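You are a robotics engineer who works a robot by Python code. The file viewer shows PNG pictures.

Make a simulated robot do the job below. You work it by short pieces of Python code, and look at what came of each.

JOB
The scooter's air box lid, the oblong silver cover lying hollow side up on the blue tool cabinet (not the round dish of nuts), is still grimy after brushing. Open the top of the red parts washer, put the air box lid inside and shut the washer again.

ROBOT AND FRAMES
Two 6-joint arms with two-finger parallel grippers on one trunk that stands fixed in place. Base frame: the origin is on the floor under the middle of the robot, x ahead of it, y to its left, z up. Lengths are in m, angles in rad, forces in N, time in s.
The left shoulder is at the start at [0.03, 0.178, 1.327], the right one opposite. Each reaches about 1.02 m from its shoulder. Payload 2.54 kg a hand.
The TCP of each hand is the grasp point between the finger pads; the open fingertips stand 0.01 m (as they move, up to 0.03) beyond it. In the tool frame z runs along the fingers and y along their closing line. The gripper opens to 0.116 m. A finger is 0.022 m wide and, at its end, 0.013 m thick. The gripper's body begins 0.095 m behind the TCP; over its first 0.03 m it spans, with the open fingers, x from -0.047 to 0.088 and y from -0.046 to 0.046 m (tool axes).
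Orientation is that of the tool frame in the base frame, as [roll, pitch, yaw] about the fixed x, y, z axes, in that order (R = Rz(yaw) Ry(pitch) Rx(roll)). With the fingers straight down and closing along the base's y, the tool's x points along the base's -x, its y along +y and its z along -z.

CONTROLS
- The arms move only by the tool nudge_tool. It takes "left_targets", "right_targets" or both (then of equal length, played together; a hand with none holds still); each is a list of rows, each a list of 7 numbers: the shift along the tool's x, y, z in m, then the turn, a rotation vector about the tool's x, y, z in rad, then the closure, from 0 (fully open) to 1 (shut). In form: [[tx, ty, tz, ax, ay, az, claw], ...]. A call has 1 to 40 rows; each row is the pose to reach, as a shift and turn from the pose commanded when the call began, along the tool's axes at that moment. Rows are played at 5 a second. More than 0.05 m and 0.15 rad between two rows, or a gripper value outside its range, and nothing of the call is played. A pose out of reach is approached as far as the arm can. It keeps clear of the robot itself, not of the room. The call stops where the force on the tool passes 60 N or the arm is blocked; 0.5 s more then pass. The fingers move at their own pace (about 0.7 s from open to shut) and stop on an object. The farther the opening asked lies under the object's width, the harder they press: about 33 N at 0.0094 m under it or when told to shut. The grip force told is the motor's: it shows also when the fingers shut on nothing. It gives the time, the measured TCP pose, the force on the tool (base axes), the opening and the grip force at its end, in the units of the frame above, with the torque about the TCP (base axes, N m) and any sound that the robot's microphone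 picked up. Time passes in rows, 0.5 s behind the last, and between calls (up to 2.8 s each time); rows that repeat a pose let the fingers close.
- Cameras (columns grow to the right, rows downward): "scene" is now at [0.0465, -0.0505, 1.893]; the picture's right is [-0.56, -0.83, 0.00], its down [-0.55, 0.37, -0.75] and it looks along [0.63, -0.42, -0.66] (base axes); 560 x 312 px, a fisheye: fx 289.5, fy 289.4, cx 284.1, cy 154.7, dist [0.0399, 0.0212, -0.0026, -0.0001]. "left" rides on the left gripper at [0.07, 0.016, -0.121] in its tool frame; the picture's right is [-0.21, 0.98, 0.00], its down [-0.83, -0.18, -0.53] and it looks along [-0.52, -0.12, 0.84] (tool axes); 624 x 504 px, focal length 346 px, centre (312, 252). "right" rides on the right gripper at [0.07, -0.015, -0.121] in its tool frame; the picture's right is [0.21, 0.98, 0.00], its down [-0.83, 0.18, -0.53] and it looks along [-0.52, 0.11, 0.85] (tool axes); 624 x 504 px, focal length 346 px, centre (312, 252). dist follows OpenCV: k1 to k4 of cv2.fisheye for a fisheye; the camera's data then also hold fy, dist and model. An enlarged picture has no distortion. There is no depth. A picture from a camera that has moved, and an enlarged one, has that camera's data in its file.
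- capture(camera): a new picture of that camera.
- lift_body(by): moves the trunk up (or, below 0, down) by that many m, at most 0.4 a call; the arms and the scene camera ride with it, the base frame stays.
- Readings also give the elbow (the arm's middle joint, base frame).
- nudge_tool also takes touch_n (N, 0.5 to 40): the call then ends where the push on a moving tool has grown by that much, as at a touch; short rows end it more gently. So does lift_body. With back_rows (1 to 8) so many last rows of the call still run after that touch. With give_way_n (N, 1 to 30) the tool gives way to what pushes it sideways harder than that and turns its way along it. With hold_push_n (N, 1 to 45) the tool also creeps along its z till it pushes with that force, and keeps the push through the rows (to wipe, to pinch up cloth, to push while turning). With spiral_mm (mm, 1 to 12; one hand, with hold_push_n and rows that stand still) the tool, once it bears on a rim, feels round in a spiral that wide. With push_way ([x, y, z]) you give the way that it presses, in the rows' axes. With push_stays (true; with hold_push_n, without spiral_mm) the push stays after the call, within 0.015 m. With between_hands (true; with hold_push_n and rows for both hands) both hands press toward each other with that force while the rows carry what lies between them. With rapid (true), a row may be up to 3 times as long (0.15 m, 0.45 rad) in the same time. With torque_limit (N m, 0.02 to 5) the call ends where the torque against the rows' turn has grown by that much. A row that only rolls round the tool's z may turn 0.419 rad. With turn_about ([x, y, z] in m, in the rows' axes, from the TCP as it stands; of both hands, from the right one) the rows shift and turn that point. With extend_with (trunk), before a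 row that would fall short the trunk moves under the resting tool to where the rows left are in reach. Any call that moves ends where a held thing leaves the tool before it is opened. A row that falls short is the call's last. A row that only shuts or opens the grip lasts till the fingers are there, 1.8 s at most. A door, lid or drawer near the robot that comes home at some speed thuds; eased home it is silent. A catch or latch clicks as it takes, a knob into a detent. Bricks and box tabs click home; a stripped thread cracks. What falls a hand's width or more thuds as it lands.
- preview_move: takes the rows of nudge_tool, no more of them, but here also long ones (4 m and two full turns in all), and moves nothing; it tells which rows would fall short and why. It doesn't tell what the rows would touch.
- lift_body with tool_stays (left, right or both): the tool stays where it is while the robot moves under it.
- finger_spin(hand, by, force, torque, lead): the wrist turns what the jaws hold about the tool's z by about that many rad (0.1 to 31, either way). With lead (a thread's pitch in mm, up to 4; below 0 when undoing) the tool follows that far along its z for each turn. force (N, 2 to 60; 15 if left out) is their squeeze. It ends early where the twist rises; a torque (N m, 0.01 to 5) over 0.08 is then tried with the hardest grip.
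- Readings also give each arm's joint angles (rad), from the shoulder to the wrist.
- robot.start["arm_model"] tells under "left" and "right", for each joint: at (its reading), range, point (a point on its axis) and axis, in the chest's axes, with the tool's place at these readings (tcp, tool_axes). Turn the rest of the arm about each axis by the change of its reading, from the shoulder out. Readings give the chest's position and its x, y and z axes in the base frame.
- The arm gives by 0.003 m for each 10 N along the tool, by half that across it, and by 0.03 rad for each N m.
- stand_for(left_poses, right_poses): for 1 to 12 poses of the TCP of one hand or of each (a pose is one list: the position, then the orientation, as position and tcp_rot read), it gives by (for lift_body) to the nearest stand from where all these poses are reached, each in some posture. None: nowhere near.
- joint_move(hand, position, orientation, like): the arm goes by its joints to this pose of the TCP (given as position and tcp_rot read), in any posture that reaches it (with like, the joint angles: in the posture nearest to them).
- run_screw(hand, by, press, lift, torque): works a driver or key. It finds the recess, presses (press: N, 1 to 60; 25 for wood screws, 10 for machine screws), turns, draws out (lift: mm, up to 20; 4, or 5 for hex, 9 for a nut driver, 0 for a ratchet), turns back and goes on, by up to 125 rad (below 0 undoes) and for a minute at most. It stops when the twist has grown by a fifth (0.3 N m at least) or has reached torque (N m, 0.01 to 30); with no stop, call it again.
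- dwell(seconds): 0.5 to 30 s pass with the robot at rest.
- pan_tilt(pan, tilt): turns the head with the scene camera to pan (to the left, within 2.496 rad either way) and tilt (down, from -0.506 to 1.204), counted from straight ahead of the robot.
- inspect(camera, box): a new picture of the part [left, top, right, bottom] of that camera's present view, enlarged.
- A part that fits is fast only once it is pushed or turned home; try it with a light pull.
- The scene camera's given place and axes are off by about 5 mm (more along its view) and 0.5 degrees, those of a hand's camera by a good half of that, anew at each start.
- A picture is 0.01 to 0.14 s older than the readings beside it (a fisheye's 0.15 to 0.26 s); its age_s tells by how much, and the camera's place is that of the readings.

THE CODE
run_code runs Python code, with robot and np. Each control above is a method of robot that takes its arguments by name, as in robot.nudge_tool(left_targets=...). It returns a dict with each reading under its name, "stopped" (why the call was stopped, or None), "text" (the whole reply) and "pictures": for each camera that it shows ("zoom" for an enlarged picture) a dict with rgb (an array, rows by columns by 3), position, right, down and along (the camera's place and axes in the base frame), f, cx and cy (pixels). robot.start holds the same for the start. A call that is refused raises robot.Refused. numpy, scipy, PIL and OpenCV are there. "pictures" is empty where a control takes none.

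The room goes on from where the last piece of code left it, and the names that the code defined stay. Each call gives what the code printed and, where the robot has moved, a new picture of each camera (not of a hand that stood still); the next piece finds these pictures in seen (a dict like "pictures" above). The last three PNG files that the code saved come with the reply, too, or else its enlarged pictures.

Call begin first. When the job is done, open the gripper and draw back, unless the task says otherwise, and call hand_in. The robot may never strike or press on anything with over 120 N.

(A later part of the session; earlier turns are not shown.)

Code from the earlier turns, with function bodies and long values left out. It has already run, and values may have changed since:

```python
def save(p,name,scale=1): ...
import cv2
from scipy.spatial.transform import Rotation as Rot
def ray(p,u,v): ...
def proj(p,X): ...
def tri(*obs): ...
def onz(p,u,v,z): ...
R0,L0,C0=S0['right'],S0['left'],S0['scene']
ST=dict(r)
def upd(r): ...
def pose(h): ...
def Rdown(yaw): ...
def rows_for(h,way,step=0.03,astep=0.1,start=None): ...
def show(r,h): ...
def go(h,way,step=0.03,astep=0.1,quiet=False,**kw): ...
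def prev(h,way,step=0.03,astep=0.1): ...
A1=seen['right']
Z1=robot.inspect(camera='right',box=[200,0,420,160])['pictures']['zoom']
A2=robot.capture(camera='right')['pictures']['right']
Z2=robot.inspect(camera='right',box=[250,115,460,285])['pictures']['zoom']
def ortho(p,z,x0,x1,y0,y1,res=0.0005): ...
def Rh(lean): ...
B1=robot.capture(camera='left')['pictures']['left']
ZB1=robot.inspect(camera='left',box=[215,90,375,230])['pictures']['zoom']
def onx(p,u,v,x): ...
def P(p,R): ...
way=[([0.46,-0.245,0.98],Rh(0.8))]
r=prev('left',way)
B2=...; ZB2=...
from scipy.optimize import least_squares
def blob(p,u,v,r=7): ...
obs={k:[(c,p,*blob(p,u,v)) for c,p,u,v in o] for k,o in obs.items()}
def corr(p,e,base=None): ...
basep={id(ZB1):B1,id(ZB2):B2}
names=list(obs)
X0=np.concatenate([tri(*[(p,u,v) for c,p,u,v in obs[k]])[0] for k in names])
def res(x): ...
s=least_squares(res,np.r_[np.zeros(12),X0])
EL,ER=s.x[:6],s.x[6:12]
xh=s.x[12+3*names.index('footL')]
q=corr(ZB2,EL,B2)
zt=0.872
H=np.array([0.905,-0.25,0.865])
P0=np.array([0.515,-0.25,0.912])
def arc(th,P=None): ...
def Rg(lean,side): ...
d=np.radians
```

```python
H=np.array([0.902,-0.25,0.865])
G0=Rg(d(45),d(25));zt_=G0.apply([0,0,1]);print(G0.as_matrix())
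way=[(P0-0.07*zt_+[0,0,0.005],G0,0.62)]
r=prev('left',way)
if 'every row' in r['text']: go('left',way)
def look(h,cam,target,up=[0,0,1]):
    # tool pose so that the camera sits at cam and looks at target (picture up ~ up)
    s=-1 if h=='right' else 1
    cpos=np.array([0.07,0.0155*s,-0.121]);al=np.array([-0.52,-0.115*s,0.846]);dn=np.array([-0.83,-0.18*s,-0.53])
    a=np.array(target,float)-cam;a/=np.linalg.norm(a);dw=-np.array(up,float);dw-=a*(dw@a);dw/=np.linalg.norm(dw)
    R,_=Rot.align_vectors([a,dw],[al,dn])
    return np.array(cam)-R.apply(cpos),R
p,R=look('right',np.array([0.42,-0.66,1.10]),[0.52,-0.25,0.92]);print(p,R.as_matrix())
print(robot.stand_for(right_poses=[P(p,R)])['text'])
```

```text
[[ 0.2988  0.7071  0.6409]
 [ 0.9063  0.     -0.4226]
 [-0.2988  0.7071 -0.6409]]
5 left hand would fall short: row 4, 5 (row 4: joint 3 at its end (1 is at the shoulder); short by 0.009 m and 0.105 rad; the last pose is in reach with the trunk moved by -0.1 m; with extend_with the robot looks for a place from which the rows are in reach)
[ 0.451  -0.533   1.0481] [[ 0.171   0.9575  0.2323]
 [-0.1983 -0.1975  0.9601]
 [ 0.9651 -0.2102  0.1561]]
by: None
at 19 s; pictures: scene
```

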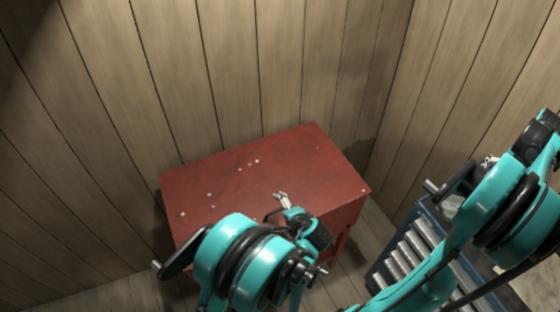

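```python
def ik(h,p,R,zs):
    s=np.array([0.03,0.178 if h=='left' else -0.178,zs+0.001]);zt=R.apply([0,0,1]);w=np.array(p)-0.245*zt-s
    rr=np.hypot(w[0],w[1]);D=np.linalg.norm(w);a,b=0.3536,0.4253
    if D>a+b: return None
    q2=np.arctan2(rr,w[2])-np.arccos((a*a+D*D-b*b)/(2*a*D))
    fr,fz=rr-a*np.sin(q2),w[2]-a*np.cos(q2);q4=np.arctan2(fr,fz)%(2*np.pi)+0.043
    q1=np.arctan2(w[1],w[0]);f=np.array([np.cos(q1)*np.sin(q4),np.sin(q1)*np.sin(q4),np.cos(q4)])
    return np.array([q1,q2,q4,np.arccos(f@zt),D])
def okz(h,p,R):
    o=[]
    for zs in np.arange(0.96,1.49,0.01):
        q=ik(h,p,R,zs)
        if q is not None and q[1]<1.42 and q[2]<2.87 and q[3]<1.93 and q[4]<0.765: o.append(zs)
    return (round(float(min(o)),2),round(float(max(o)),2)) if o else None
print(ik('left',*pose('left'),ST['chest position'][2]),ST['left_joint angles'])
for side in (0,15,25):
    print('side',side,'pre',okz('left',P0-0.06*Rg(d(45),d(side)).apply([0,0,1]),Rg(d(45),d(side))),'grip',okz('left',P0,Rg(d(45),d(side))))
    for th in (20,30,40,45,50,55,60):
        print('  ',th,[okz('left',arc(d(th)),Rg(d(rel-th),d(side))) for rel in (45,55,65,75,85)])
for z in (0.8,0.75,0.7,0.65):
    print('right in',z,[okz('right',[0.58,-0.45,z],Rot.from_euler('y',-d(l))*Rdown(0)) for l in (0,15,30)])
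print('pick',okz('right',[0.18,-0.79,0.985],Rdown(-0.8)))
```

```text
[-1.0251  0.7302  2.5378  0.6711  0.498 ] [-1.026, 0.862, 0.0, 2.763, -0.724, 1.189, -0.398]
side 0 pre (0.96, 1.46) grip (0.96, 1.41)
   20 [(0.96, 1.48), (0.96, 1.48), (0.96, 1.48), (0.96, 1.48), (0.96, 1.47)]
   30 [(0.96, 1.48), (0.96, 1.48), (0.96, 1.48), (0.96, 1.48), (0.96, 1.48)]
   40 [(1.15, 1.48), (1.06, 1.48), (0.99, 1.48), (0.96, 1.48), (0.96, 1.48)]
   45 [(1.36, 1.46), (1.18, 1.48), (1.09, 1.48), (1.01, 1.48), (0.96, 1.48)]
   50 [None, None, (1.22, 1.48), (1.11, 1.48), (1.03, 1.48)]
   55 [None, None, None, (1.25, 1.48), (1.14, 1.48)]
   60 [None, None, None, None, (1.3, 1.48)]
side 15 pre (0.96, 1.36) grip (0.96, 1.42)
   20 [(0.96, 1.48), (0.96, 1.48), (0.96, 1.48), (0.96, 1.48), (0.96, 1.47)]
   30 [(0.96, 1.48), (0.96, 1.48), (0.96, 1.48), (0.96, 1.48), (0.96, 1.48)]
   40 [(1.06, 1.48), (0.99, 1.48), (0.96, 1.48), (0.96, 1.48), (0.96, 1.48)]
   45 [(1.18, 1.48), (1.09, 1.48), (1.01, 1.48), (0.96, 1.48), (0.96, 1.48)]
   50 [None, (1.22, 1.48), (1.12, 1.48), (1.04, 1.48), (0.97, 1.48)]
   55 [None, None, (1.26, 1.48), (1.15, 1.48), (1.06, 1.48)]
   60 [None, None, None, (1.32, 1.48), (1.18, 1.48)]
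side 25 pre (0.96, 1.3) grip (0.96, 1.34)
   20 [(0.96, 1.48), (0.96, 1.48), (0.96, 1.48), (0.96, 1.47), (0.96, 1.4)]
   30 [(0.96, 1.48), (0.96, 1.48), (0.96, 1.48), (0.96, 1.48), (0.96, 1.48)]
   40 [(1.01, 1.48), (0.96, 1.48), (0.96, 1.48), (0.96, 1.48), (0.96, 1.48)]
   45 [(1.11, 1.48), (1.04, 1.48), (0.97, 1.48), (0.96, 1.48), (0.96, 1.48)]
   50 [(1.28, 1.48), (1.15, 1.48), (1.07, 1.48), (1.0, 1.48), (0.96, 1.48)]
   55 [None, (1.36, 1.48), (1.19, 1.48), (1.1, 1.48), (1.02, 1.48)]
   60 [None, None, None, (1.24, 1.48), (1.13, 1.48)]
right in 0.8 [(0.96, 1.32), (0.96, 1.35), (0.96, 1.35)]
right in 0.75 [(0.96, 1.27), (0.96, 1.3), (0.96, 1.3)]
right in 0.7 [(0.96, 1.22), (0.96, 1.25), (0.96, 1.25)]
right in 0.65 [(0.96, 1.17), (0.96, 1.2), (0.96, 1.2)]
pick (0.96, 1.48)
at 19 s; pictures: none, as the robot has not moved
```

```python
def ik(h,p,R,zs):
    s=np.array([0.03,0.178 if h=='left' else -0.178,zs+0.001]);zt=R.apply([0,0,1]);w=np.array(p)-0.245*zt-s
    rr=np.hypot(w[0],w[1])-0.1;D=np.hypot(rr,w[2]);a,b=0.3536,0.3265
    if D>a+b or D<0.05: return None
    q2=np.arctan2(rr,w[2])-np.arccos((a*a+D*D-b*b)/(2*a*D))
    fr,fz=rr-a*np.sin(q2),w[2]-a*np.cos(q2);q4=np.arctan2(fr,fz)%(2*np.pi)
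    q1=np.arctan2(w[1],w[0]);f=np.array([np.cos(q1),np.sin(q1),0])
    return np.array([q1,q2,q4,np.arccos(f@zt),D])
def okz(h,p,R):
    o=[]
    for zs in np.arange(0.96,1.49,0.01):
        q=ik(h,p,R,zs)
        if q is not None and q[1]<1.42 and q[2]<2.87 and q[3]<1.95 and q[4]<0.66: o.append(zs)
    return (round(float(min(o)),2),round(float(max(o)),2)) if o else None
print(ik('left',*pose('left'),ST['chest position'][2]),ST['left_joint angles'])
for side in (0,15,25):
    print('side',side,'pre',okz('left',P0-0.06*Rg(d(45),d(side)).apply([0,0,1]),Rg(d(45),d(side))),'grip',okz('left',P0,Rg(d(45),d(side))))
    for th in (20,30,40,45,50,55,60):
        print('  ',th,[okz('left',arc(d(th)),Rg(d(rel-th),d(side))) for rel in (45,55,65,75,85)])
for z in (0.8,0.75,0.7,0.65):
    print('right in',z,[okz('right',[0.58,-0.45,z],Rot.from_euler('y',-d(l))*Rdown(0)) for l in (0,15,30)])
print('pick',okz('right',[0.18,-0.79,0.985],Rdown(-0.8)))
```

```text
[-1.0251  0.873   2.7613  1.1897  0.3994] [-1.026, 0.862, 0.0, 2.763, -0.724, 1.189, -0.398]
side 0 pre (0.96, 1.28) grip (0.96, 1.3)
   20 [(0.96, 1.48), (0.96, 1.48), (0.96, 1.47), (0.96, 1.43), (0.96, 1.34)]
   30 [(0.98, 1.48), (0.96, 1.48), (0.96, 1.48), (0.96, 1.48), (0.96, 1.48)]
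   40 [(1.18, 1.48), (1.1, 1.48), (1.03, 1.48), (0.96, 1.48), (0.96, 1.48)]
   45 [None, (1.21, 1.48), (1.12, 1.48), (1.05, 1.48), (0.98, 1.48)]
   50 [None, None, (1.25, 1.48), (1.15, 1.48), (1.07, 1.48)]
   55 [None, None, None, (1.29, 1.48), (1.17, 1.48)]
   60 [None, None, None, None, (1.33, 1.48)]
side 15 pre (0.96, 1.19) grip (0.96, 1.19)
   20 [(0.96, 1.48), (0.96, 1.47), (0.96, 1.37), (0.96, 1.31), (0.96, 1.25)]
   30 [(0.96, 1.48), (0.96, 1.48), (0.96, 1.48), (0.96, 1.48), (0.96, 1.41)]
   40 [(1.09, 1.48), (1.03, 1.48), (0.97, 1.48), (0.96, 1.48), (0.96, 1.48)]
   45 [(1.21, 1.48), (1.12, 1.48), (1.05, 1.48), (0.99, 1.48), (0.96, 1.48)]
   50 [None, (1.25, 1.48), (1.15, 1.48), (1.07, 1.48), (1.01, 1.48)]
   55 [None, None, (1.3, 1.48), (1.18, 1.48), (1.1, 1.48)]
   60 [None, None, None, (1.36, 1.48), (1.21, 1.48)]
side 25 pre (0.96, 1.15) grip (0.96, 1.15)
   20 [(0.96, 1.48), (0.96, 1.39), (0.96, 1.32), (0.96, 1.27), (0.96, 1.22)]
   30 [(0.96, 1.48), (0.96, 1.48), (0.96, 1.48), (0.96, 1.44), (0.96, 1.37)]
   40 [(1.04, 1.48), (0.98, 1.48), (0.96, 1.48), (0.96, 1.48), (0.96, 1.48)]
   45 [(1.15, 1.48), (1.07, 1.48), (1.01, 1.48), (0.96, 1.48), (0.96, 1.48)]
   50 [(1.32, 1.48), (1.18, 1.48), (1.1, 1.48), (1.03, 1.48), (0.98, 1.48)]
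   55 [None, None, (1.22, 1.48), (1.13, 1.48), (1.06, 1.48)]
   60 [None, None, None, (1.27, 1.48), (1.16, 1.48)]
right in 0.8 [(0.96, 1.27), (0.96, 1.29), (0.96, 1.17)]
right in 0.75 [(0.96, 1.22), (0.96, 1.24), (0.96, 1.12)]
right in 0.7 [(0.96, 1.17), (0.96, 1.19), (0.96, 1.07)]
right in 0.65 [(0.96, 1.12), (0.96, 1.14), (0.96, 1.02)]
pick (0.96, 1.44)
at 19 s; pictures: none, as the robot has not moved
```

```python
r=upd(robot.lift_body(by=-0.095,tool_stays='both'));show(r,'left');show(r,'right');print(r['chest position'])
G0=Rg(d(42),d(25));zt_=G0.apply([0,0,1])
way=[(P0-0.06*zt_+[0,0,0.003],G0,0.62)]
r=prev('left',way)
if 'every row' in r['text']: go('left',way)
```

```text
t 21.2 stopped None
   position [0.4604, -0.2429, 0.9817];   tcp_rot [2.339, -0.004, 1.571];   ft_force [0.9, -0.1, -0.2];   torque [0.02, -0.03, 0.0];   gripper_width 0.1161;   grip_force 0.1;   joint angles [-1.026, 0.613, 0.0, 2.534, -0.724, 1.19, -0.398];   elbow [0.1344, 0.0029, 1.4203];
t 21.2 stopped None
   position [0.1214, -0.7198, 1.2211];   tcp_rot [-3.141, 0.002, 1.57];   ft_force [-0.5, 0.1, 0.5];   torque [0.01, 0.0, -0.02];   gripper_width 0.1163;   grip_force 0.1;   joint angles [1.407, 0.342, 0.0, 1.559, 0.0, 1.564, 0.164];   elbow [0.0488, -0.2973, 1.4694];
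[0.0021, -0.0048, 1.1301]
5 every row is in reach
t 22.9 stopped None
   position [0.4797, -0.2251, 0.9514];   tcp_rot [2.363, 0.319, 1.266];   ft_force [0.0, -0.4, 0.5];   torque [0.03, -0.01, -0.02];   gripper_width 0.044;   grip_force 0.0;   joint angles [-0.78, 0.602, 0.0, 2.758, -0.18, 0.754, -0.883];   elbow [0.1706, 0.0372, 1.4218];
  >> left joints allow a turn about the tool's z of: [2.094, -3.84]
at 23 s; pictures: scene, left
```

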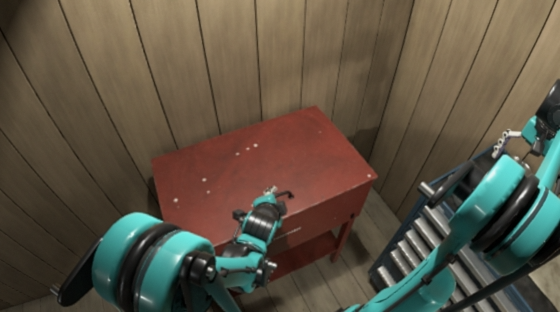

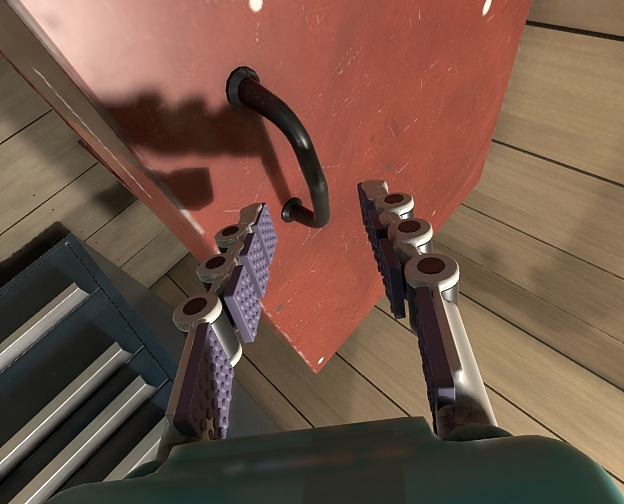

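```python
B3=seen['left'];q=corr(B3,EL)
for n,X in [('footL',[0.5155,-0.2003,0.8727]),('footR',[0.5152,-0.299,0.8734]),('bar',P0),('dot',[0.4704,-0.5949,0.8717])]: print(n,proj(q,X),proj(B3,X))
p,R=pose('left')
def ontool(q,u,v,ax,val,p,R):
    o,dd=ray(q,u,v);o=R.inv().apply(o-p);dd=R.inv().apply(dd);return o+dd*(val-o[ax])/dd[ax]
for uv in [(266,203),(359,182),(250,205),(383,181)]: print(uv,ontool(q,*uv,0,0.011,p,R),ontool(B3,*uv,0,0.011,p,R))
for uv in [(277,245),(366,225)]: print(uv,ontool(q,*uv,0,-0.011,p,R))
Z=robot.inspect(camera='left',box=[200,40,440,300])['pictures']['zoom']
```

```text
footL [242.6828  85.5225] [232.4003  82.1223]
footR [291.6798 209.7442] [285.9683 210.4069]
bar [316.8773 185.7628] [310.8243 186.1594]
dot [320.6785 361.2876] [317.8836 362.5951]
(266, 203) [ 0.011  -0.0218  0.0205] [ 0.011  -0.0176  0.0206]
(359, 182) [0.011  0.0218 0.0233] [0.011  0.024  0.0228]
(250, 205) [ 0.011  -0.0298  0.022 ] [ 0.011  -0.0253  0.022 ]
(383, 181) [0.011  0.032  0.0189] [0.011  0.0337 0.0185]
(277, 245) [-0.011  -0.0224  0.0189]
(366, 225) [-0.011   0.022   0.0223]
at 23 s; pictures: 148_zoom.png
```

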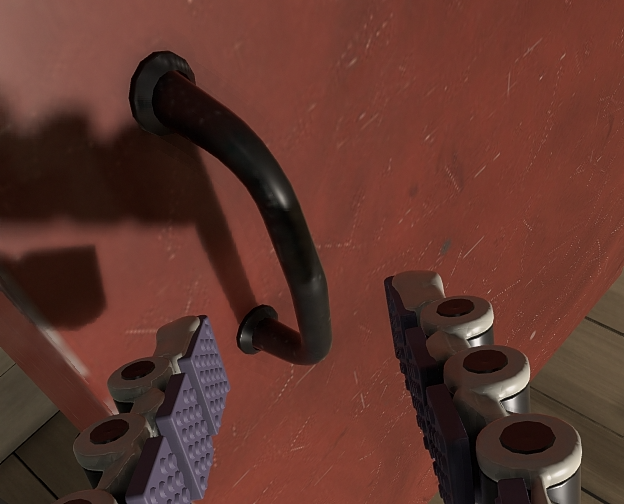

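```python
go('left',[(P0-0.04*zt_,G0,0.74),(None,None,0.74),(None,None,0.74)])
go('left',[(P0-0.002*zt_,G0,0.74)],step=0.01,touch_n=4)
```

```text
t 23.8 stopped None
   position [0.4903, -0.2341, 0.9407];   tcp_rot [2.359, 0.321, 1.275];   ft_force [-0.2, -0.2, -0.9];   torque [0.02, 0.01, -0.01];   gripper_width 0.0303;   grip_force 0.0;   joint angles [-0.778, 0.66, 0.0, 2.772, -0.187, 0.75, -0.874];   elbow [0.1856, 0.0291, 1.4109];
  >> left joints allow a turn about the tool's z of: [2.094, -3.84]
t 25.9 stopped None
   position [0.5126, -0.2487, 0.9135];   tcp_rot [2.36, 0.321, 1.265];   ft_force [-0.4, 0.1, 0.1];   torque [0.02, -0.07, -0.01];   gripper_width 0.0303;   grip_force 0.1;   joint angles [-0.763, 0.77, 0.0, 2.779, -0.159, 0.749, -0.911];   elbow [0.2062, 0.0096, 1.3843];
  >> left joints allow a turn about the tool's z of: [2.094, -3.84]
at 26 s; pictures: scene, left
```

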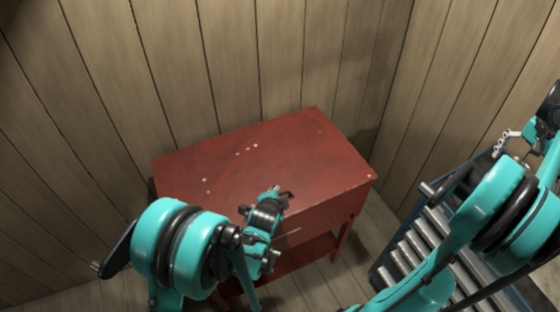

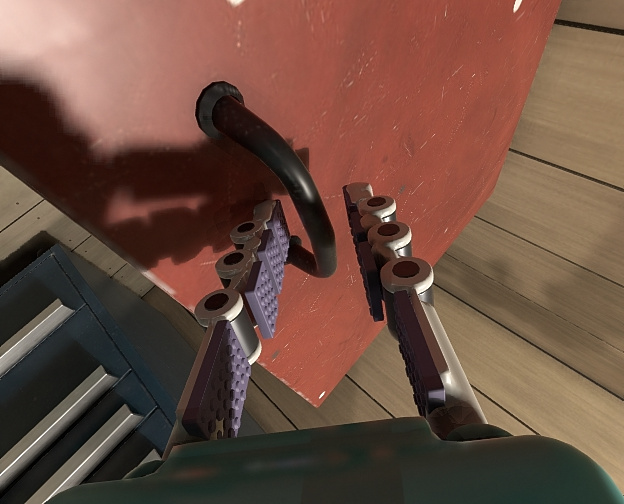

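```python
go('left',[(None,None,0.85),(None,None,1.0),(None,None,1.0),(None,None,1.0)])
Z=robot.inspect(camera='left',box=[200,100,440,340])['pictures']['zoom']
```

```text
t 27.2 stopped None
   position [0.5151, -0.2493, 0.9158];   tcp_rot [2.361, 0.319, 1.264];   ft_force [5.7, 0.7, 6.9];   torque [0.06, 0.04, -0.09];   gripper_width 0.0115;   grip_force 32.8;   joint angles [-0.761, 0.768, 0.0, 2.77, -0.157, 0.75, -0.918];   elbow [0.2089, 0.0093, 1.3884];
  >> left joints allow a turn about the tool's z of: [2.094, -3.84]
at 27 s; pictures: scene, left, 153_zoom.png
```

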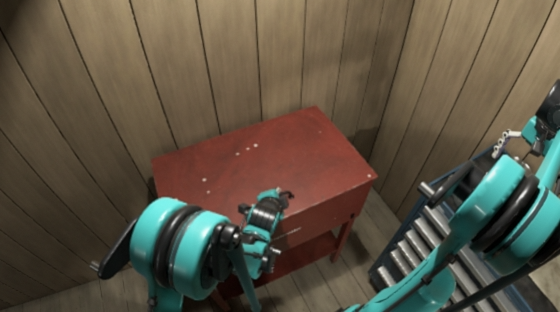

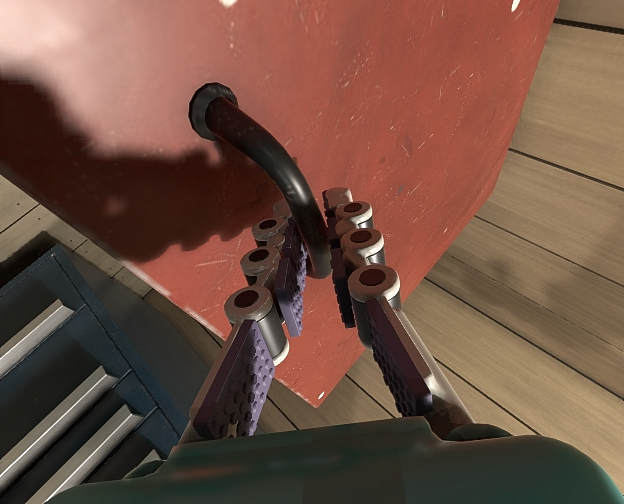

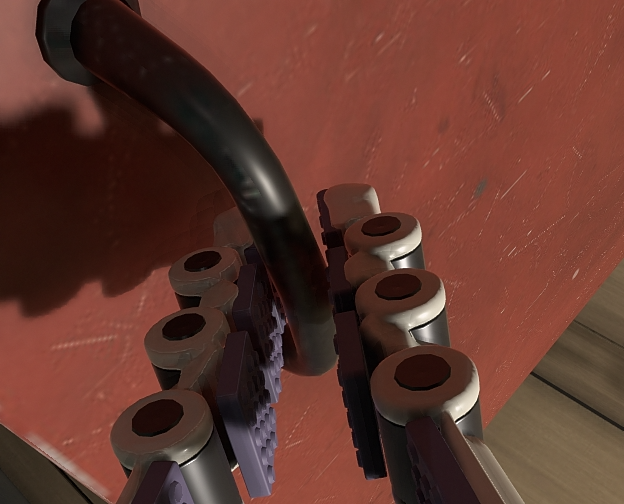

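```python
PG,RG=pose('left')
def lidpose(th,piv=0):
    return arc(d(th),PG),Rot.from_euler('y',d(th-piv))*RG
way=[(lidpose(t)[0]+[0.002,0,0.002],lidpose(t)[1],1.0) for t in (0,1,2,3.5,5,6.5,8)]
go('left',way,touch_n=35)
r=upd(robot.dwell(seconds=1));show(r,'left');print(lidpose(8)[0],lidpose(8)[1].as_euler('xyz'))
```

```text
t 30.1 stopped None
   position [0.5271, -0.249, 0.9687];   tcp_rot [2.502, 0.355, 1.309];   ft_force [0.9, -1.6, -5.0];   torque [0.17, 0.07, -0.03];   gripper_width 0.0115;   grip_force 33.0;   joint angles [-0.712, 0.607, 0.0, 2.531, -0.009, 0.846, -0.998];   elbow [0.1818, 0.0479, 1.4213];
  >> left joints allow a turn about the tool's z of: [1.92, -4.014]
t 31.1 stopped None
   position [0.5272, -0.249, 0.969];   tcp_rot [2.502, 0.355, 1.308];   ft_force [1.6, -1.5, -4.5];   torque [0.2, 0.06, -0.02];   gripper_width 0.0115;   grip_force 32.5;   joint angles [-0.71, 0.607, 0.0, 2.529, -0.009, 0.846, -1.0];   elbow [0.1818, 0.0479, 1.4213];
[ 0.5259 -0.2493  0.9692] [2.5031 0.3581 1.3113]
at 31 s; pictures: scene, left
```

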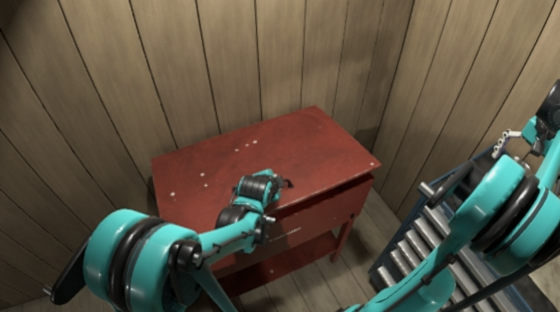

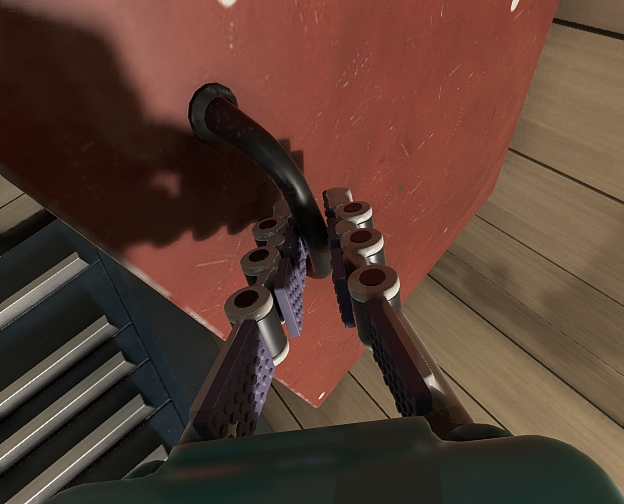

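```python
TH=[8.0,0.0]
def lid_to(th,piv=None,dth=1.5,off=(0,0,0),**kw):
    piv=TH[1] if piv is None else piv
    n=max(1,int(np.ceil(max(abs(th-TH[0]),abs(piv-TH[1]))/dth)))
    way=[]
    for i in range(1,n+1):
        p,R=lidpose(TH[0]+(th-TH[0])*i/n,TH[1]+(piv-TH[1])*i/n);way.append((p+np.array(off)*i/n,R,1.0))
    rows=rows_for('left',way,start=lidpose(*TH))
    pr=robot.preview_move(left_targets=rows)
    if 'every row' not in pr['text']: print(pr['text']);return
    r=upd(robot.nudge_tool(left_targets=rows,**kw));show(r,'left');TH[:]=[th,piv]
    p,R=pose('left');v=p-H;v0=PG-H
    print('  angle',np.degrees(np.arctan2(v[2],-v[0])-np.arctan2(v0[2],-v0[0])),'radius',np.hypot(v[0],v[2]),np.hypot(v0[0],v0[2]))
    F=np.array(r['left_ft_force']);u=v*[1,0,1];u/=np.linalg.norm(u);print('  F radial',F@u,'tang',F@np.array([u[2],0,-u[0]]))
    return r
lid_to(25,touch_n=20)
```

```text
t 36.2 stopped None
   position [0.5747, -0.2494, 1.0729];   tcp_rot [2.817, 0.415, 1.428];   ft_force [5.2, -4.9, -8.3];   torque [0.22, -0.05, -0.04];   gripper_width 0.0115;   grip_force 33.3;   joint angles [-0.59, 0.539, 0.0, 2.037, 0.236, 1.096, -1.114];   elbow [0.1818, 0.0775, 1.4383];
  >> left joints allow a turn about the tool's z of: [1.92, -4.014]
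  angle 24.943442219450706 radius 0.3877469535663691 0.390220770846453
  F radial -8.839605233451108 tang -4.217982849270941
at 36 s; pictures: scene, left
```

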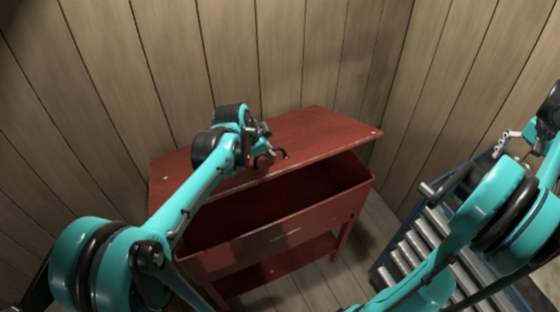

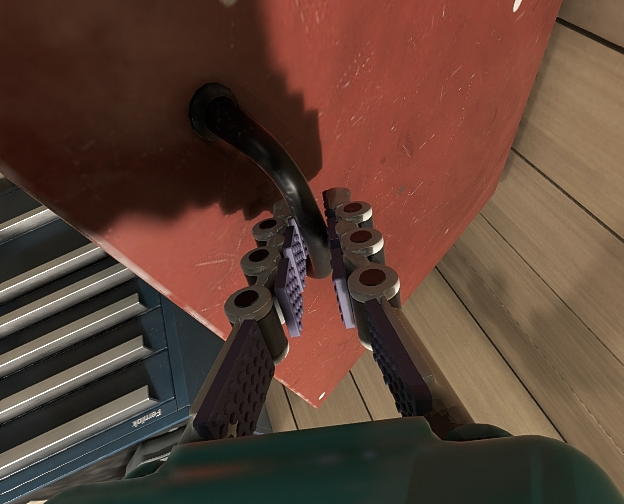

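```python
CMD=list(lidpose(*TH))
H=np.array([0.902,-0.2505,0.858]);PG=PG+[0.0005,-0.0005,0]
def lid_to(th,piv=None,dth=1.5,**kw):
    piv=TH[1] if piv is None else piv
    n=max(1,int(np.ceil(max(abs(th-TH[0]),abs(piv-TH[1]))/dth)))
    way=[]
    for i in range(1,n+1):
        p,R=lidpose(TH[0]+(th-TH[0])*i/n,TH[1]+(piv-TH[1])*i/n);way.append((p,R,1.0))
    rows=rows_for('left',way,start=tuple(CMD))
    pr=robot.preview_move(left_targets=rows)
    if 'every row' not in pr['text']: print(pr['text']);return
    r=upd(robot.nudge_tool(left_targets=rows,**kw));show(r,'left');TH[:]=[th,piv];CMD[:]=way[-1][:2]
    p,R=pose('left');v=p-H;v0=PG-H
    print('  angle',np.degrees(np.arctan2(v[2],-v[0])-np.arctan2(v0[2],-v0[0])),'radius',np.hypot(v[0],v[2]),np.hypot(v0[0],v0[2]),'cmd',CMD[0],CMD[1].as_euler('xyz'))
    F=np.array(r['left_ft_force']);u=v*[1,0,1];u/=np.linalg.norm(u);print('  F radial',F@u,'tang',F@np.array([u[2],0,-u[0]]))
    return r
lid_to(42,8,touch_n=20)
```

```text
t 41.4 stopped None
   position [0.653, -0.2483, 1.1608];   tcp_rot [3.005, 0.438, 1.5];   ft_force [-6.0, 0.5, 1.3];   torque [-0.01, 0.32, -0.45];   gripper_width 0.0115;   grip_force 32.6;   joint angles [-0.492, 0.777, 0.0, 1.571, 0.353, 1.269, -1.175];   elbow [0.2471, 0.0597, 1.3837];
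  >> left joints allow a turn about the tool's z of: [1.745, -4.189]
  angle 42.06112434334647 radius 0.3920316823931454 0.39069911696854404 cmd [ 0.6535 -0.2498  1.1595] [2.989  0.4338 1.502 ]
  F radial 4.8150190017219 tang -3.8086207494389663
at 41 s; pictures: scene, left
```

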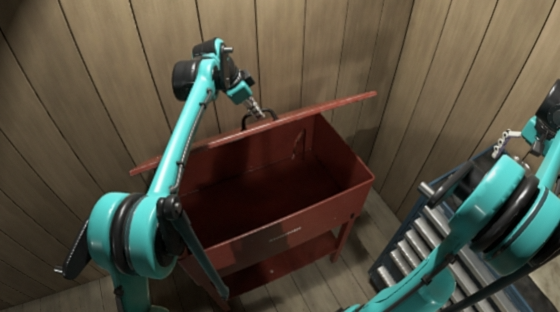

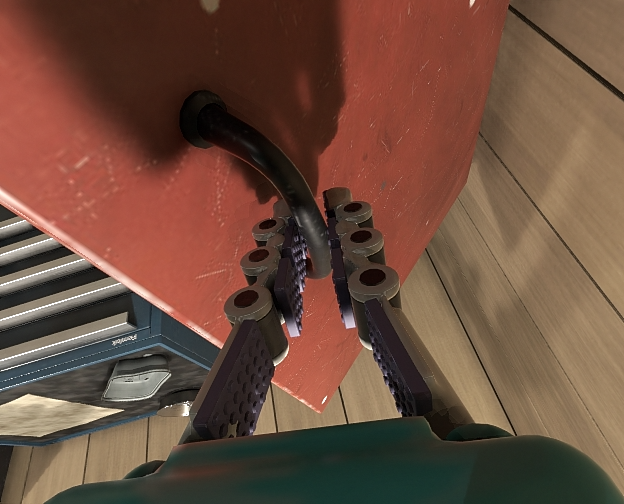

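```python
lid_to(48,15,touch_n=20)
way=[([0.25,-0.62,1.18],Rdown(-0.9)),([0.41,-0.46,1.05],Rdown(-0.2))]
prev('right',way)
```

```text
t 43.7 stopped None
   position [0.6832, -0.2486, 1.1863];   tcp_rot [2.981, 0.44, 1.492];   ft_force [-4.4, -1.1, 0.6];   torque [-0.06, 0.3, -0.4];   gripper_width 0.0123;   grip_force 32.8;   joint angles [-0.471, 0.895, 0.0, 1.401, 0.354, 1.257, -1.201];   elbow [0.2754, 0.0527, 1.3549];
  >> left joints allow a turn about the tool's z of: [1.745, -4.189]
  angle 47.81042681323876 radius 0.39453051846466825 0.39069911696854404 cmd [ 0.6864 -0.2498  1.1838] [2.9698 0.4326 1.494 ]
  F radial 2.9394430740441075 tang -3.3286144887106004
16 every row is in reach
at 44 s; pictures: scene, left
```

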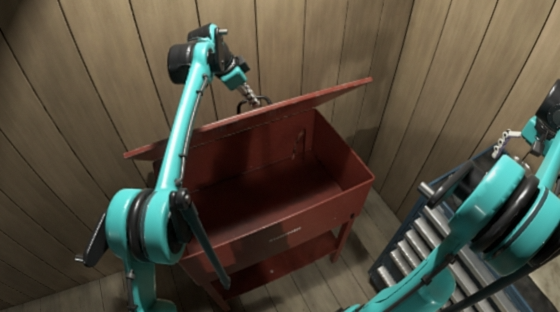

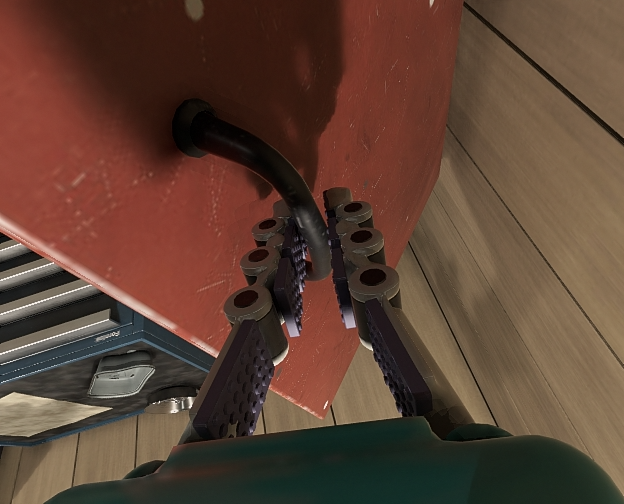

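```python
go('right',way,touch_n=None) if False else go('right',way)
T1=robot.capture(camera='right')['pictures']['right']
def bright(p,g=0.55): return (255*(p['rgb']/255.)**g).astype(np.uint8)
save(bright(T1),'t1.png',1.5)
print(ST['left_position'],ST['left_ft_force'],ST['chest position'])
```

```text
t 47.6 stopped None
   position [0.4098, -0.4593, 1.0503];   tcp_rot [3.138, 0.002, 2.942];   ft_force [-0.7, -0.4, -0.3];   torque [0.01, 0.01, -0.01];   gripper_width 0.1163;   grip_force 0.1;   joint angles [0.639, 0.267, 0.0, 2.133, 0.005, 1.567, -0.438];   elbow [0.1036, -0.233, 1.4699];
  >> right joints allow a turn about the tool's z of: [3.316, -2.443]
[0.6843, -0.2485, 1.1854] [-5.0, -2.0, 2.7] [0.0025, -0.0019, 1.1306]
at 48 s; pictures: scene, right, t1.png
```

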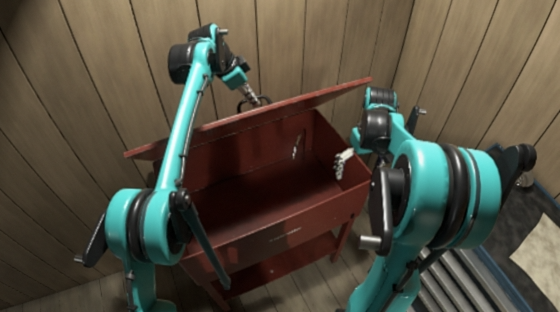

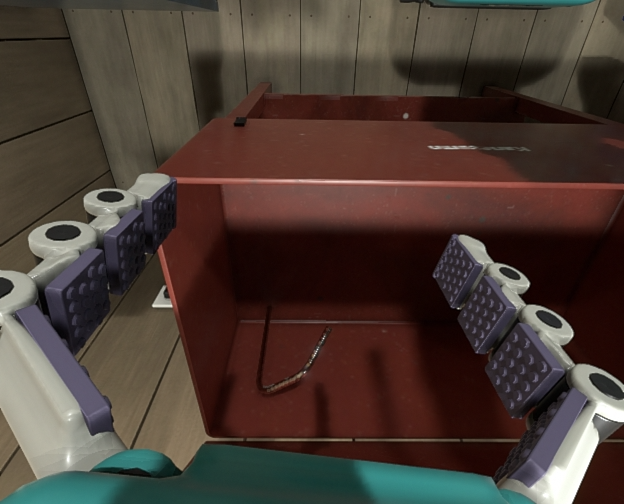

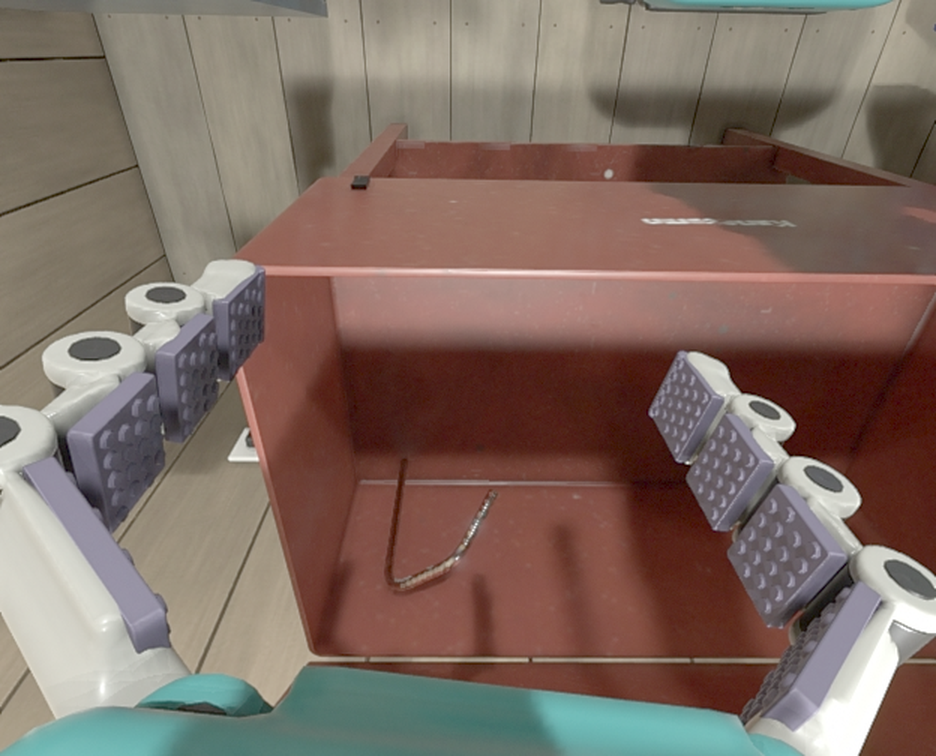

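```python
q=corr(T1,ER)
print('floor back',onx(q,238,321,0.895),onx(q,400,323,0.895))
print('front bottom',onx(q,213,119,0.457),onx(q,400,121,0.457))
print('front rim',onz(q,300,181,0.862),onz(q,500,184,0.862))
print('back rim',onz(q,210,436,0.862))
go('right',[([0.47,-0.38,1.0],Rot.from_euler('y',-d(8))*Rdown(-0.2))])
T2=robot.capture(camera='right')['pictures']['right']
save(bright(T2),'t1.png',1.5)
```

```text
floor back [ 0.895  -0.6147  0.5912] [ 0.895  -0.2449  0.5921]
front bottom [ 0.457  -0.6123  0.593 ] [ 0.457  -0.311   0.5813]
front rim [ 0.4556 -0.4674  0.862 ] [ 0.4553 -0.2783  0.862 ]
back rim [ 0.8855 -0.611   0.862 ]
t 49.2 stopped None
   position [0.4701, -0.3791, 1.0009];   tcp_rot [3.118, 0.135, 2.937];   ft_force [-0.8, 0.3, -0.2];   torque [0.01, 0.01, 0.02];   gripper_width 0.1163;   grip_force 0.0;   joint angles [0.457, 0.316, 0.0, 2.316, 0.058, 1.445, -0.258];   elbow [0.1267, -0.229, 1.4673];
  >> right joints allow a turn about the tool's z of: [3.142, -2.618]
at 49 s; pictures: scene, right, t1.png
```

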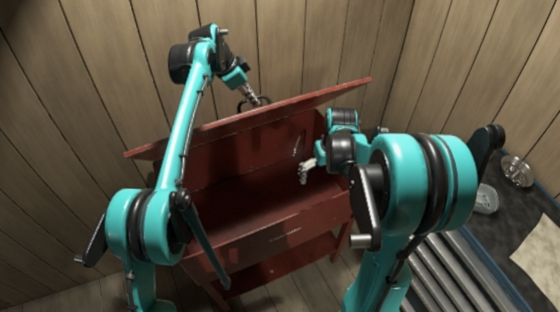

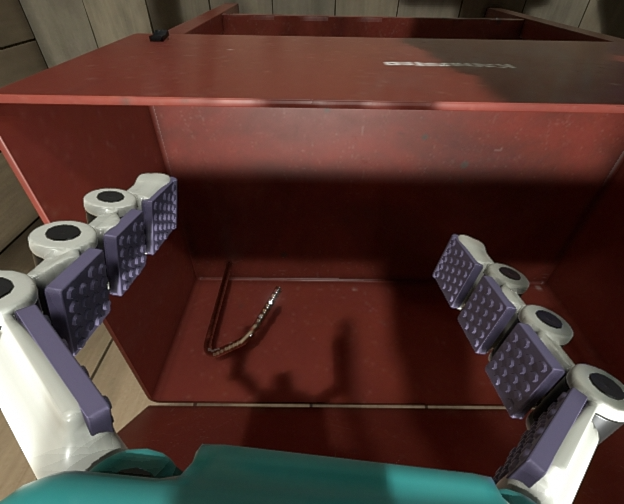

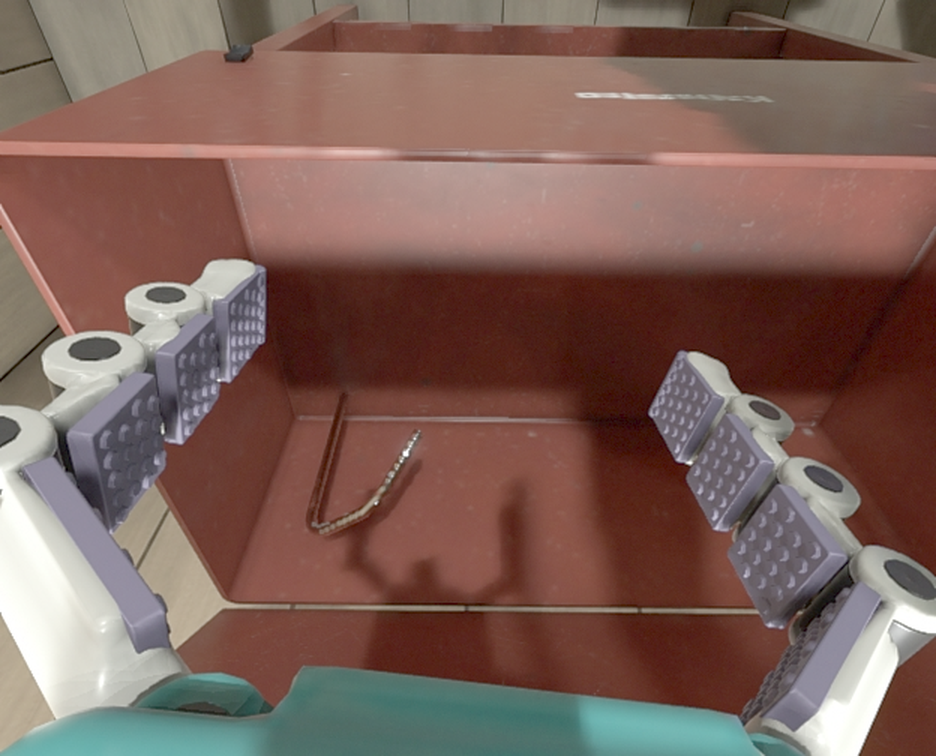

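```python
q1,q2=corr(T1,ER),corr(T2,ER)
print('back corner',tri((q1,238,321),(q2,197,278)))
print('pipe foot',tri((q1,269,305),(q2,230,263)))
print('nozzle tip',tri((q1,329,328),(q2,279,288)))
print('bend',tri((q1,262,388),(q2,211,352)))
print('front corner',tri((q1,213,119),(q2,134,34)))
print('front rim',onz(q2,300,103,0.862),tri((q1,350,182),(q2,350,104)))
for zs in (1.13,1.11,1.10,1.09,1.08):
    print(zs,'L',[ik('left',*lidpose(t,pv),zs)[4].round(3) if ik('left',*lidpose(t,pv),zs) is not None else None for t,pv in((48,15),(46,15),(45,16),(44,15),(48,22))])
    for x,y,l in ((0.62,-0.36,0),(0.65,-0.36,0),(0.68,-0.36,10),(0.66,-0.40,5)):
        print('    R',x,y,l,ik('right',[x,y,0.625],Rot.from_euler('y',-d(l))*Rdown(-1.57),zs))
```

```text
back corner (array([ 0.9005, -0.6163,  0.5852]), np.float64(0.0001625484654857162))
pipe foot (array([ 0.8675, -0.545 ,  0.5696]), np.float64(0.0018990647579700357))
nozzle tip (array([ 0.7468, -0.4221,  0.7593]), np.float64(0.00015406797594047053))
bend (array([ 0.8688, -0.5358,  0.786 ]), np.float64(0.0007301993882427336))
front corner (array([ 0.4608, -0.6178,  0.571 ]), np.float64(0.0007866583583647216))
front rim [ 0.457  -0.3869  0.862 ] (array([ 0.5283, -0.3616,  0.6512]), np.float64(0.03273918491325143))
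1.13 L [np.float64(0.66), np.float64(0.641), np.float64(0.628), np.float64(0.622), np.float64(0.637)]
    R 0.62 -0.36 0 [-0.2992  1.5112  2.6137  1.5708  0.5795]
    R 0.65 -0.36 0 [-0.2855  1.5633  2.5108  1.5708  0.6053]
    R 0.68 -0.36 10 [-0.2911  1.5502  2.5554  1.4037  0.5961]
    R 0.66 -0.4 5 [-0.3497  1.5694  2.5043  1.4888  0.6073]
1.11 L [np.float64(0.669), np.float64(0.65), np.float64(0.637), np.float64(0.631), np.float64(0.645)]
    R 0.62 -0.36 0 [-0.2992  1.4572  2.6078  1.5708  0.5708]
    R 0.65 -0.36 0 [-0.2855  1.5081  2.5082  1.5708  0.597 ]
    R 0.68 -0.36 10 [-0.2911  1.4953  2.552   1.4037  0.5875]
    R 0.66 -0.4 5 [-0.3497  1.514   2.5021  1.4888  0.5989]
1.1 L [np.float64(0.673), np.float64(0.654), np.float64(0.641), np.float64(0.635), np.float64(0.65)]
    R 0.62 -0.36 0 [-0.2992  1.4307  2.6036  1.5708  0.5667]
    R 0.65 -0.36 0 [-0.2855  1.4812  2.5054  1.5708  0.593 ]
    R 0.68 -0.36 10 [-0.2911  1.4686  2.5489  1.4037  0.5834]
    R 0.66 -0.4 5 [-0.3497  1.4871  2.4996  1.4888  0.5949]
1.09 L [np.float64(0.678), np.float64(0.659), np.float64(0.646), np.float64(0.64), np.float64(0.654)]
    R 0.62 -0.36 0 [-0.2992  1.4045  2.5986  1.5708  0.5627]
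    R 0.65 -0.36 0 [-0.2855  1.4548  2.5018  1.5708  0.5892]
    R 0.68 -0.36 10 [-0.2911  1.4422  2.5449  1.4037  0.5795]
    R 0.66 -0.4 5 [-0.3497  1.4606  2.4961  1.4888  0.5911]
1.08 L [None, np.float64(0.663), np.float64(0.651), np.float64(0.644), np.float64(0.659)]
    R 0.62 -0.36 0 [-0.2992  1.3786  2.5927  1.5708  0.5588]
    R 0.65 -0.36 0 [-0.2855  1.4288  2.4973  1.5708  0.5855]
    R 0.68 -0.36 10 [-0.2911  1.4161  2.5401  1.4037  0.5757]
    R 0.66 -0.4 5 [-0.3497  1.4346  2.4918  1.4888  0.5874]
at 49 s; pictures: none, as the robot has not moved
```

```python
go('right',[([0.38,-0.47,1.08],Rdown(-0.5)),([0.25,-0.65,1.16],Rdown(-1.3))])
lid_to(44.5,16,touch_n=20)
r=upd(robot.lift_body(by=-0.065,tool_stays='both'));show(r,'left');show(r,'right');print(r['chest position'])
```

```text
t 52.9 stopped None
   position [0.252, -0.6522, 1.1574];   tcp_rot [3.138, 0.0, 1.845];   ft_force [0.0, 0.4, -0.8];   torque [-0.03, 0.0, -0.01];   gripper_width 0.1163;   grip_force 0.0;   joint angles [1.134, 0.286, 0.0, 1.772, 0.003, 1.567, 0.162];   elbow [0.0732, -0.27, 1.471];
  >> right joints allow a turn about the tool's z of: [2.793, -3.142]
t 54.5 stopped None
   position [0.6663, -0.2478, 1.1723];   tcp_rot [2.89, 0.435, 1.45];   ft_force [-2.4, -2.5, 4.5];   torque [-0.18, 0.18, -0.28];   gripper_width 0.0123;   grip_force 32.3;   joint angles [-0.496, 0.74, 0.0, 1.576, 0.318, 1.176, -1.204];   elbow [0.2386, 0.0648, 1.3963];
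  >> left joints allow a turn about the tool's z of: [1.745, -4.189]
  angle 44.6254579026338 radius 0.39286000050908715 0.39069911696854404 cmd [ 0.6669 -0.2498  1.1701] [2.8838 0.4251 1.4582]
  F radial 5.040039702270988 tang 0.7797434190374255
t 56.1 stopped None
   position [0.6659, -0.2478, 1.1721];   tcp_rot [2.889, 0.43, 1.45];   ft_force [-3.3, -2.8, 5.7];   torque [-0.02, 0.17, -0.24];   gripper_width 0.0123;   grip_force 32.8;   joint angles [-0.497, 0.77, 0.0, 1.353, 0.312, 1.178, -1.201];   elbow [0.2447, 0.0639, 1.321];
t 56.1 stopped None
   position [0.2538, -0.6526, 1.1579];   tcp_rot [3.138, 0.0, 1.845];   ft_force [0.2, -0.5, -0.1];   torque [-0.05, 0.0, 0.0];   gripper_width 0.1163;   grip_force 0.1;   joint angles [1.133, 0.267, 0.0, 1.574, 0.003, 1.567, 0.164];   elbow [0.0708, -0.2624, 1.4097];
[0.0025, -0.0018, 1.066]
at 56 s; pictures: scene, right, left
```

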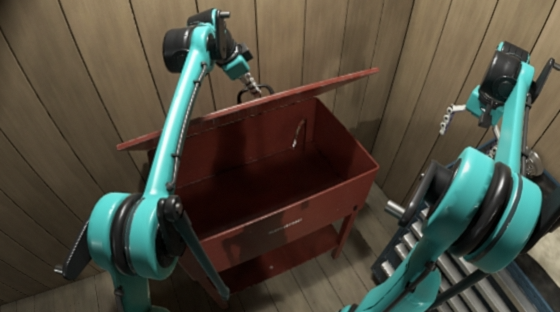

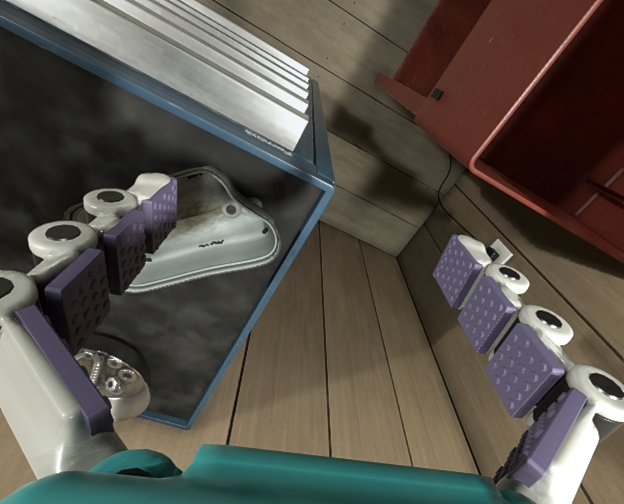

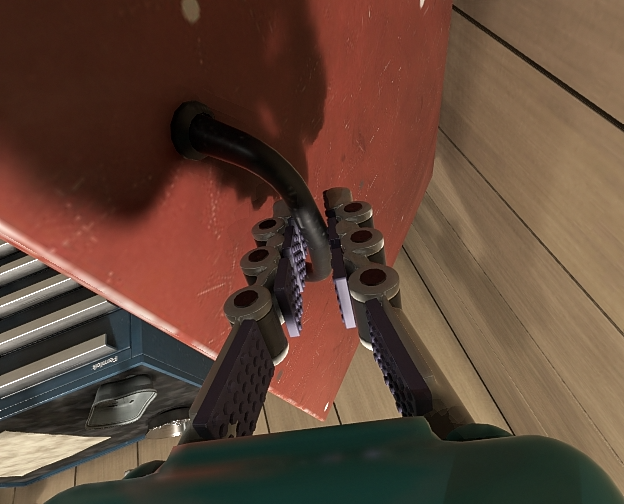

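```python
way=[([0.18,-0.795,1.09],Rdown(-2.37))]
r=prev('right',way)
if 'every row' in r['text']:
    go('right',way)
    A3=robot.capture(camera='right')['pictures']['right']
    box=(0.06,0.32,-0.92,-0.68)
    ims=[]
    for z in (0.995,1.0,1.005,1.01):
        a=ortho(corr(Z1,ER,A1),z,*box);b=ortho(corr(Z2,ER,A2),z,*box);c=ortho(corr(A3,ER),z,*box)
        ims.append(np.stack([cv2.cvtColor(i,cv2.COLOR_RGB2GRAY) for i in(a,b,c)],-1))
    save(np.vstack([np.hstack(ims[:2]),np.hstack(ims[2:])]),'o.png')
print(ST['left_ft_force'],ST['left_position'])
```

```text
11 every row is in reach
t 58.9 stopped None
   position [0.1792, -0.795, 1.0895];   tcp_rot [-3.136, 0.003, 0.774];   ft_force [-0.3, -0.3, -0.8];   torque [0.02, -0.03, -0.01];   gripper_width 0.1163;   grip_force 0.1;   joint angles [1.333, 0.618, 0.0, 1.621, -0.003, 1.571, 1.035];   elbow [0.0789, -0.3751, 1.3571];
  >> right joints allow a turn about the tool's z of: [1.92, -4.014]
[-3.7, -2.5, 4.0] [0.6652, -0.249, 1.172]
at 59 s; pictures: scene, right, o.png
```

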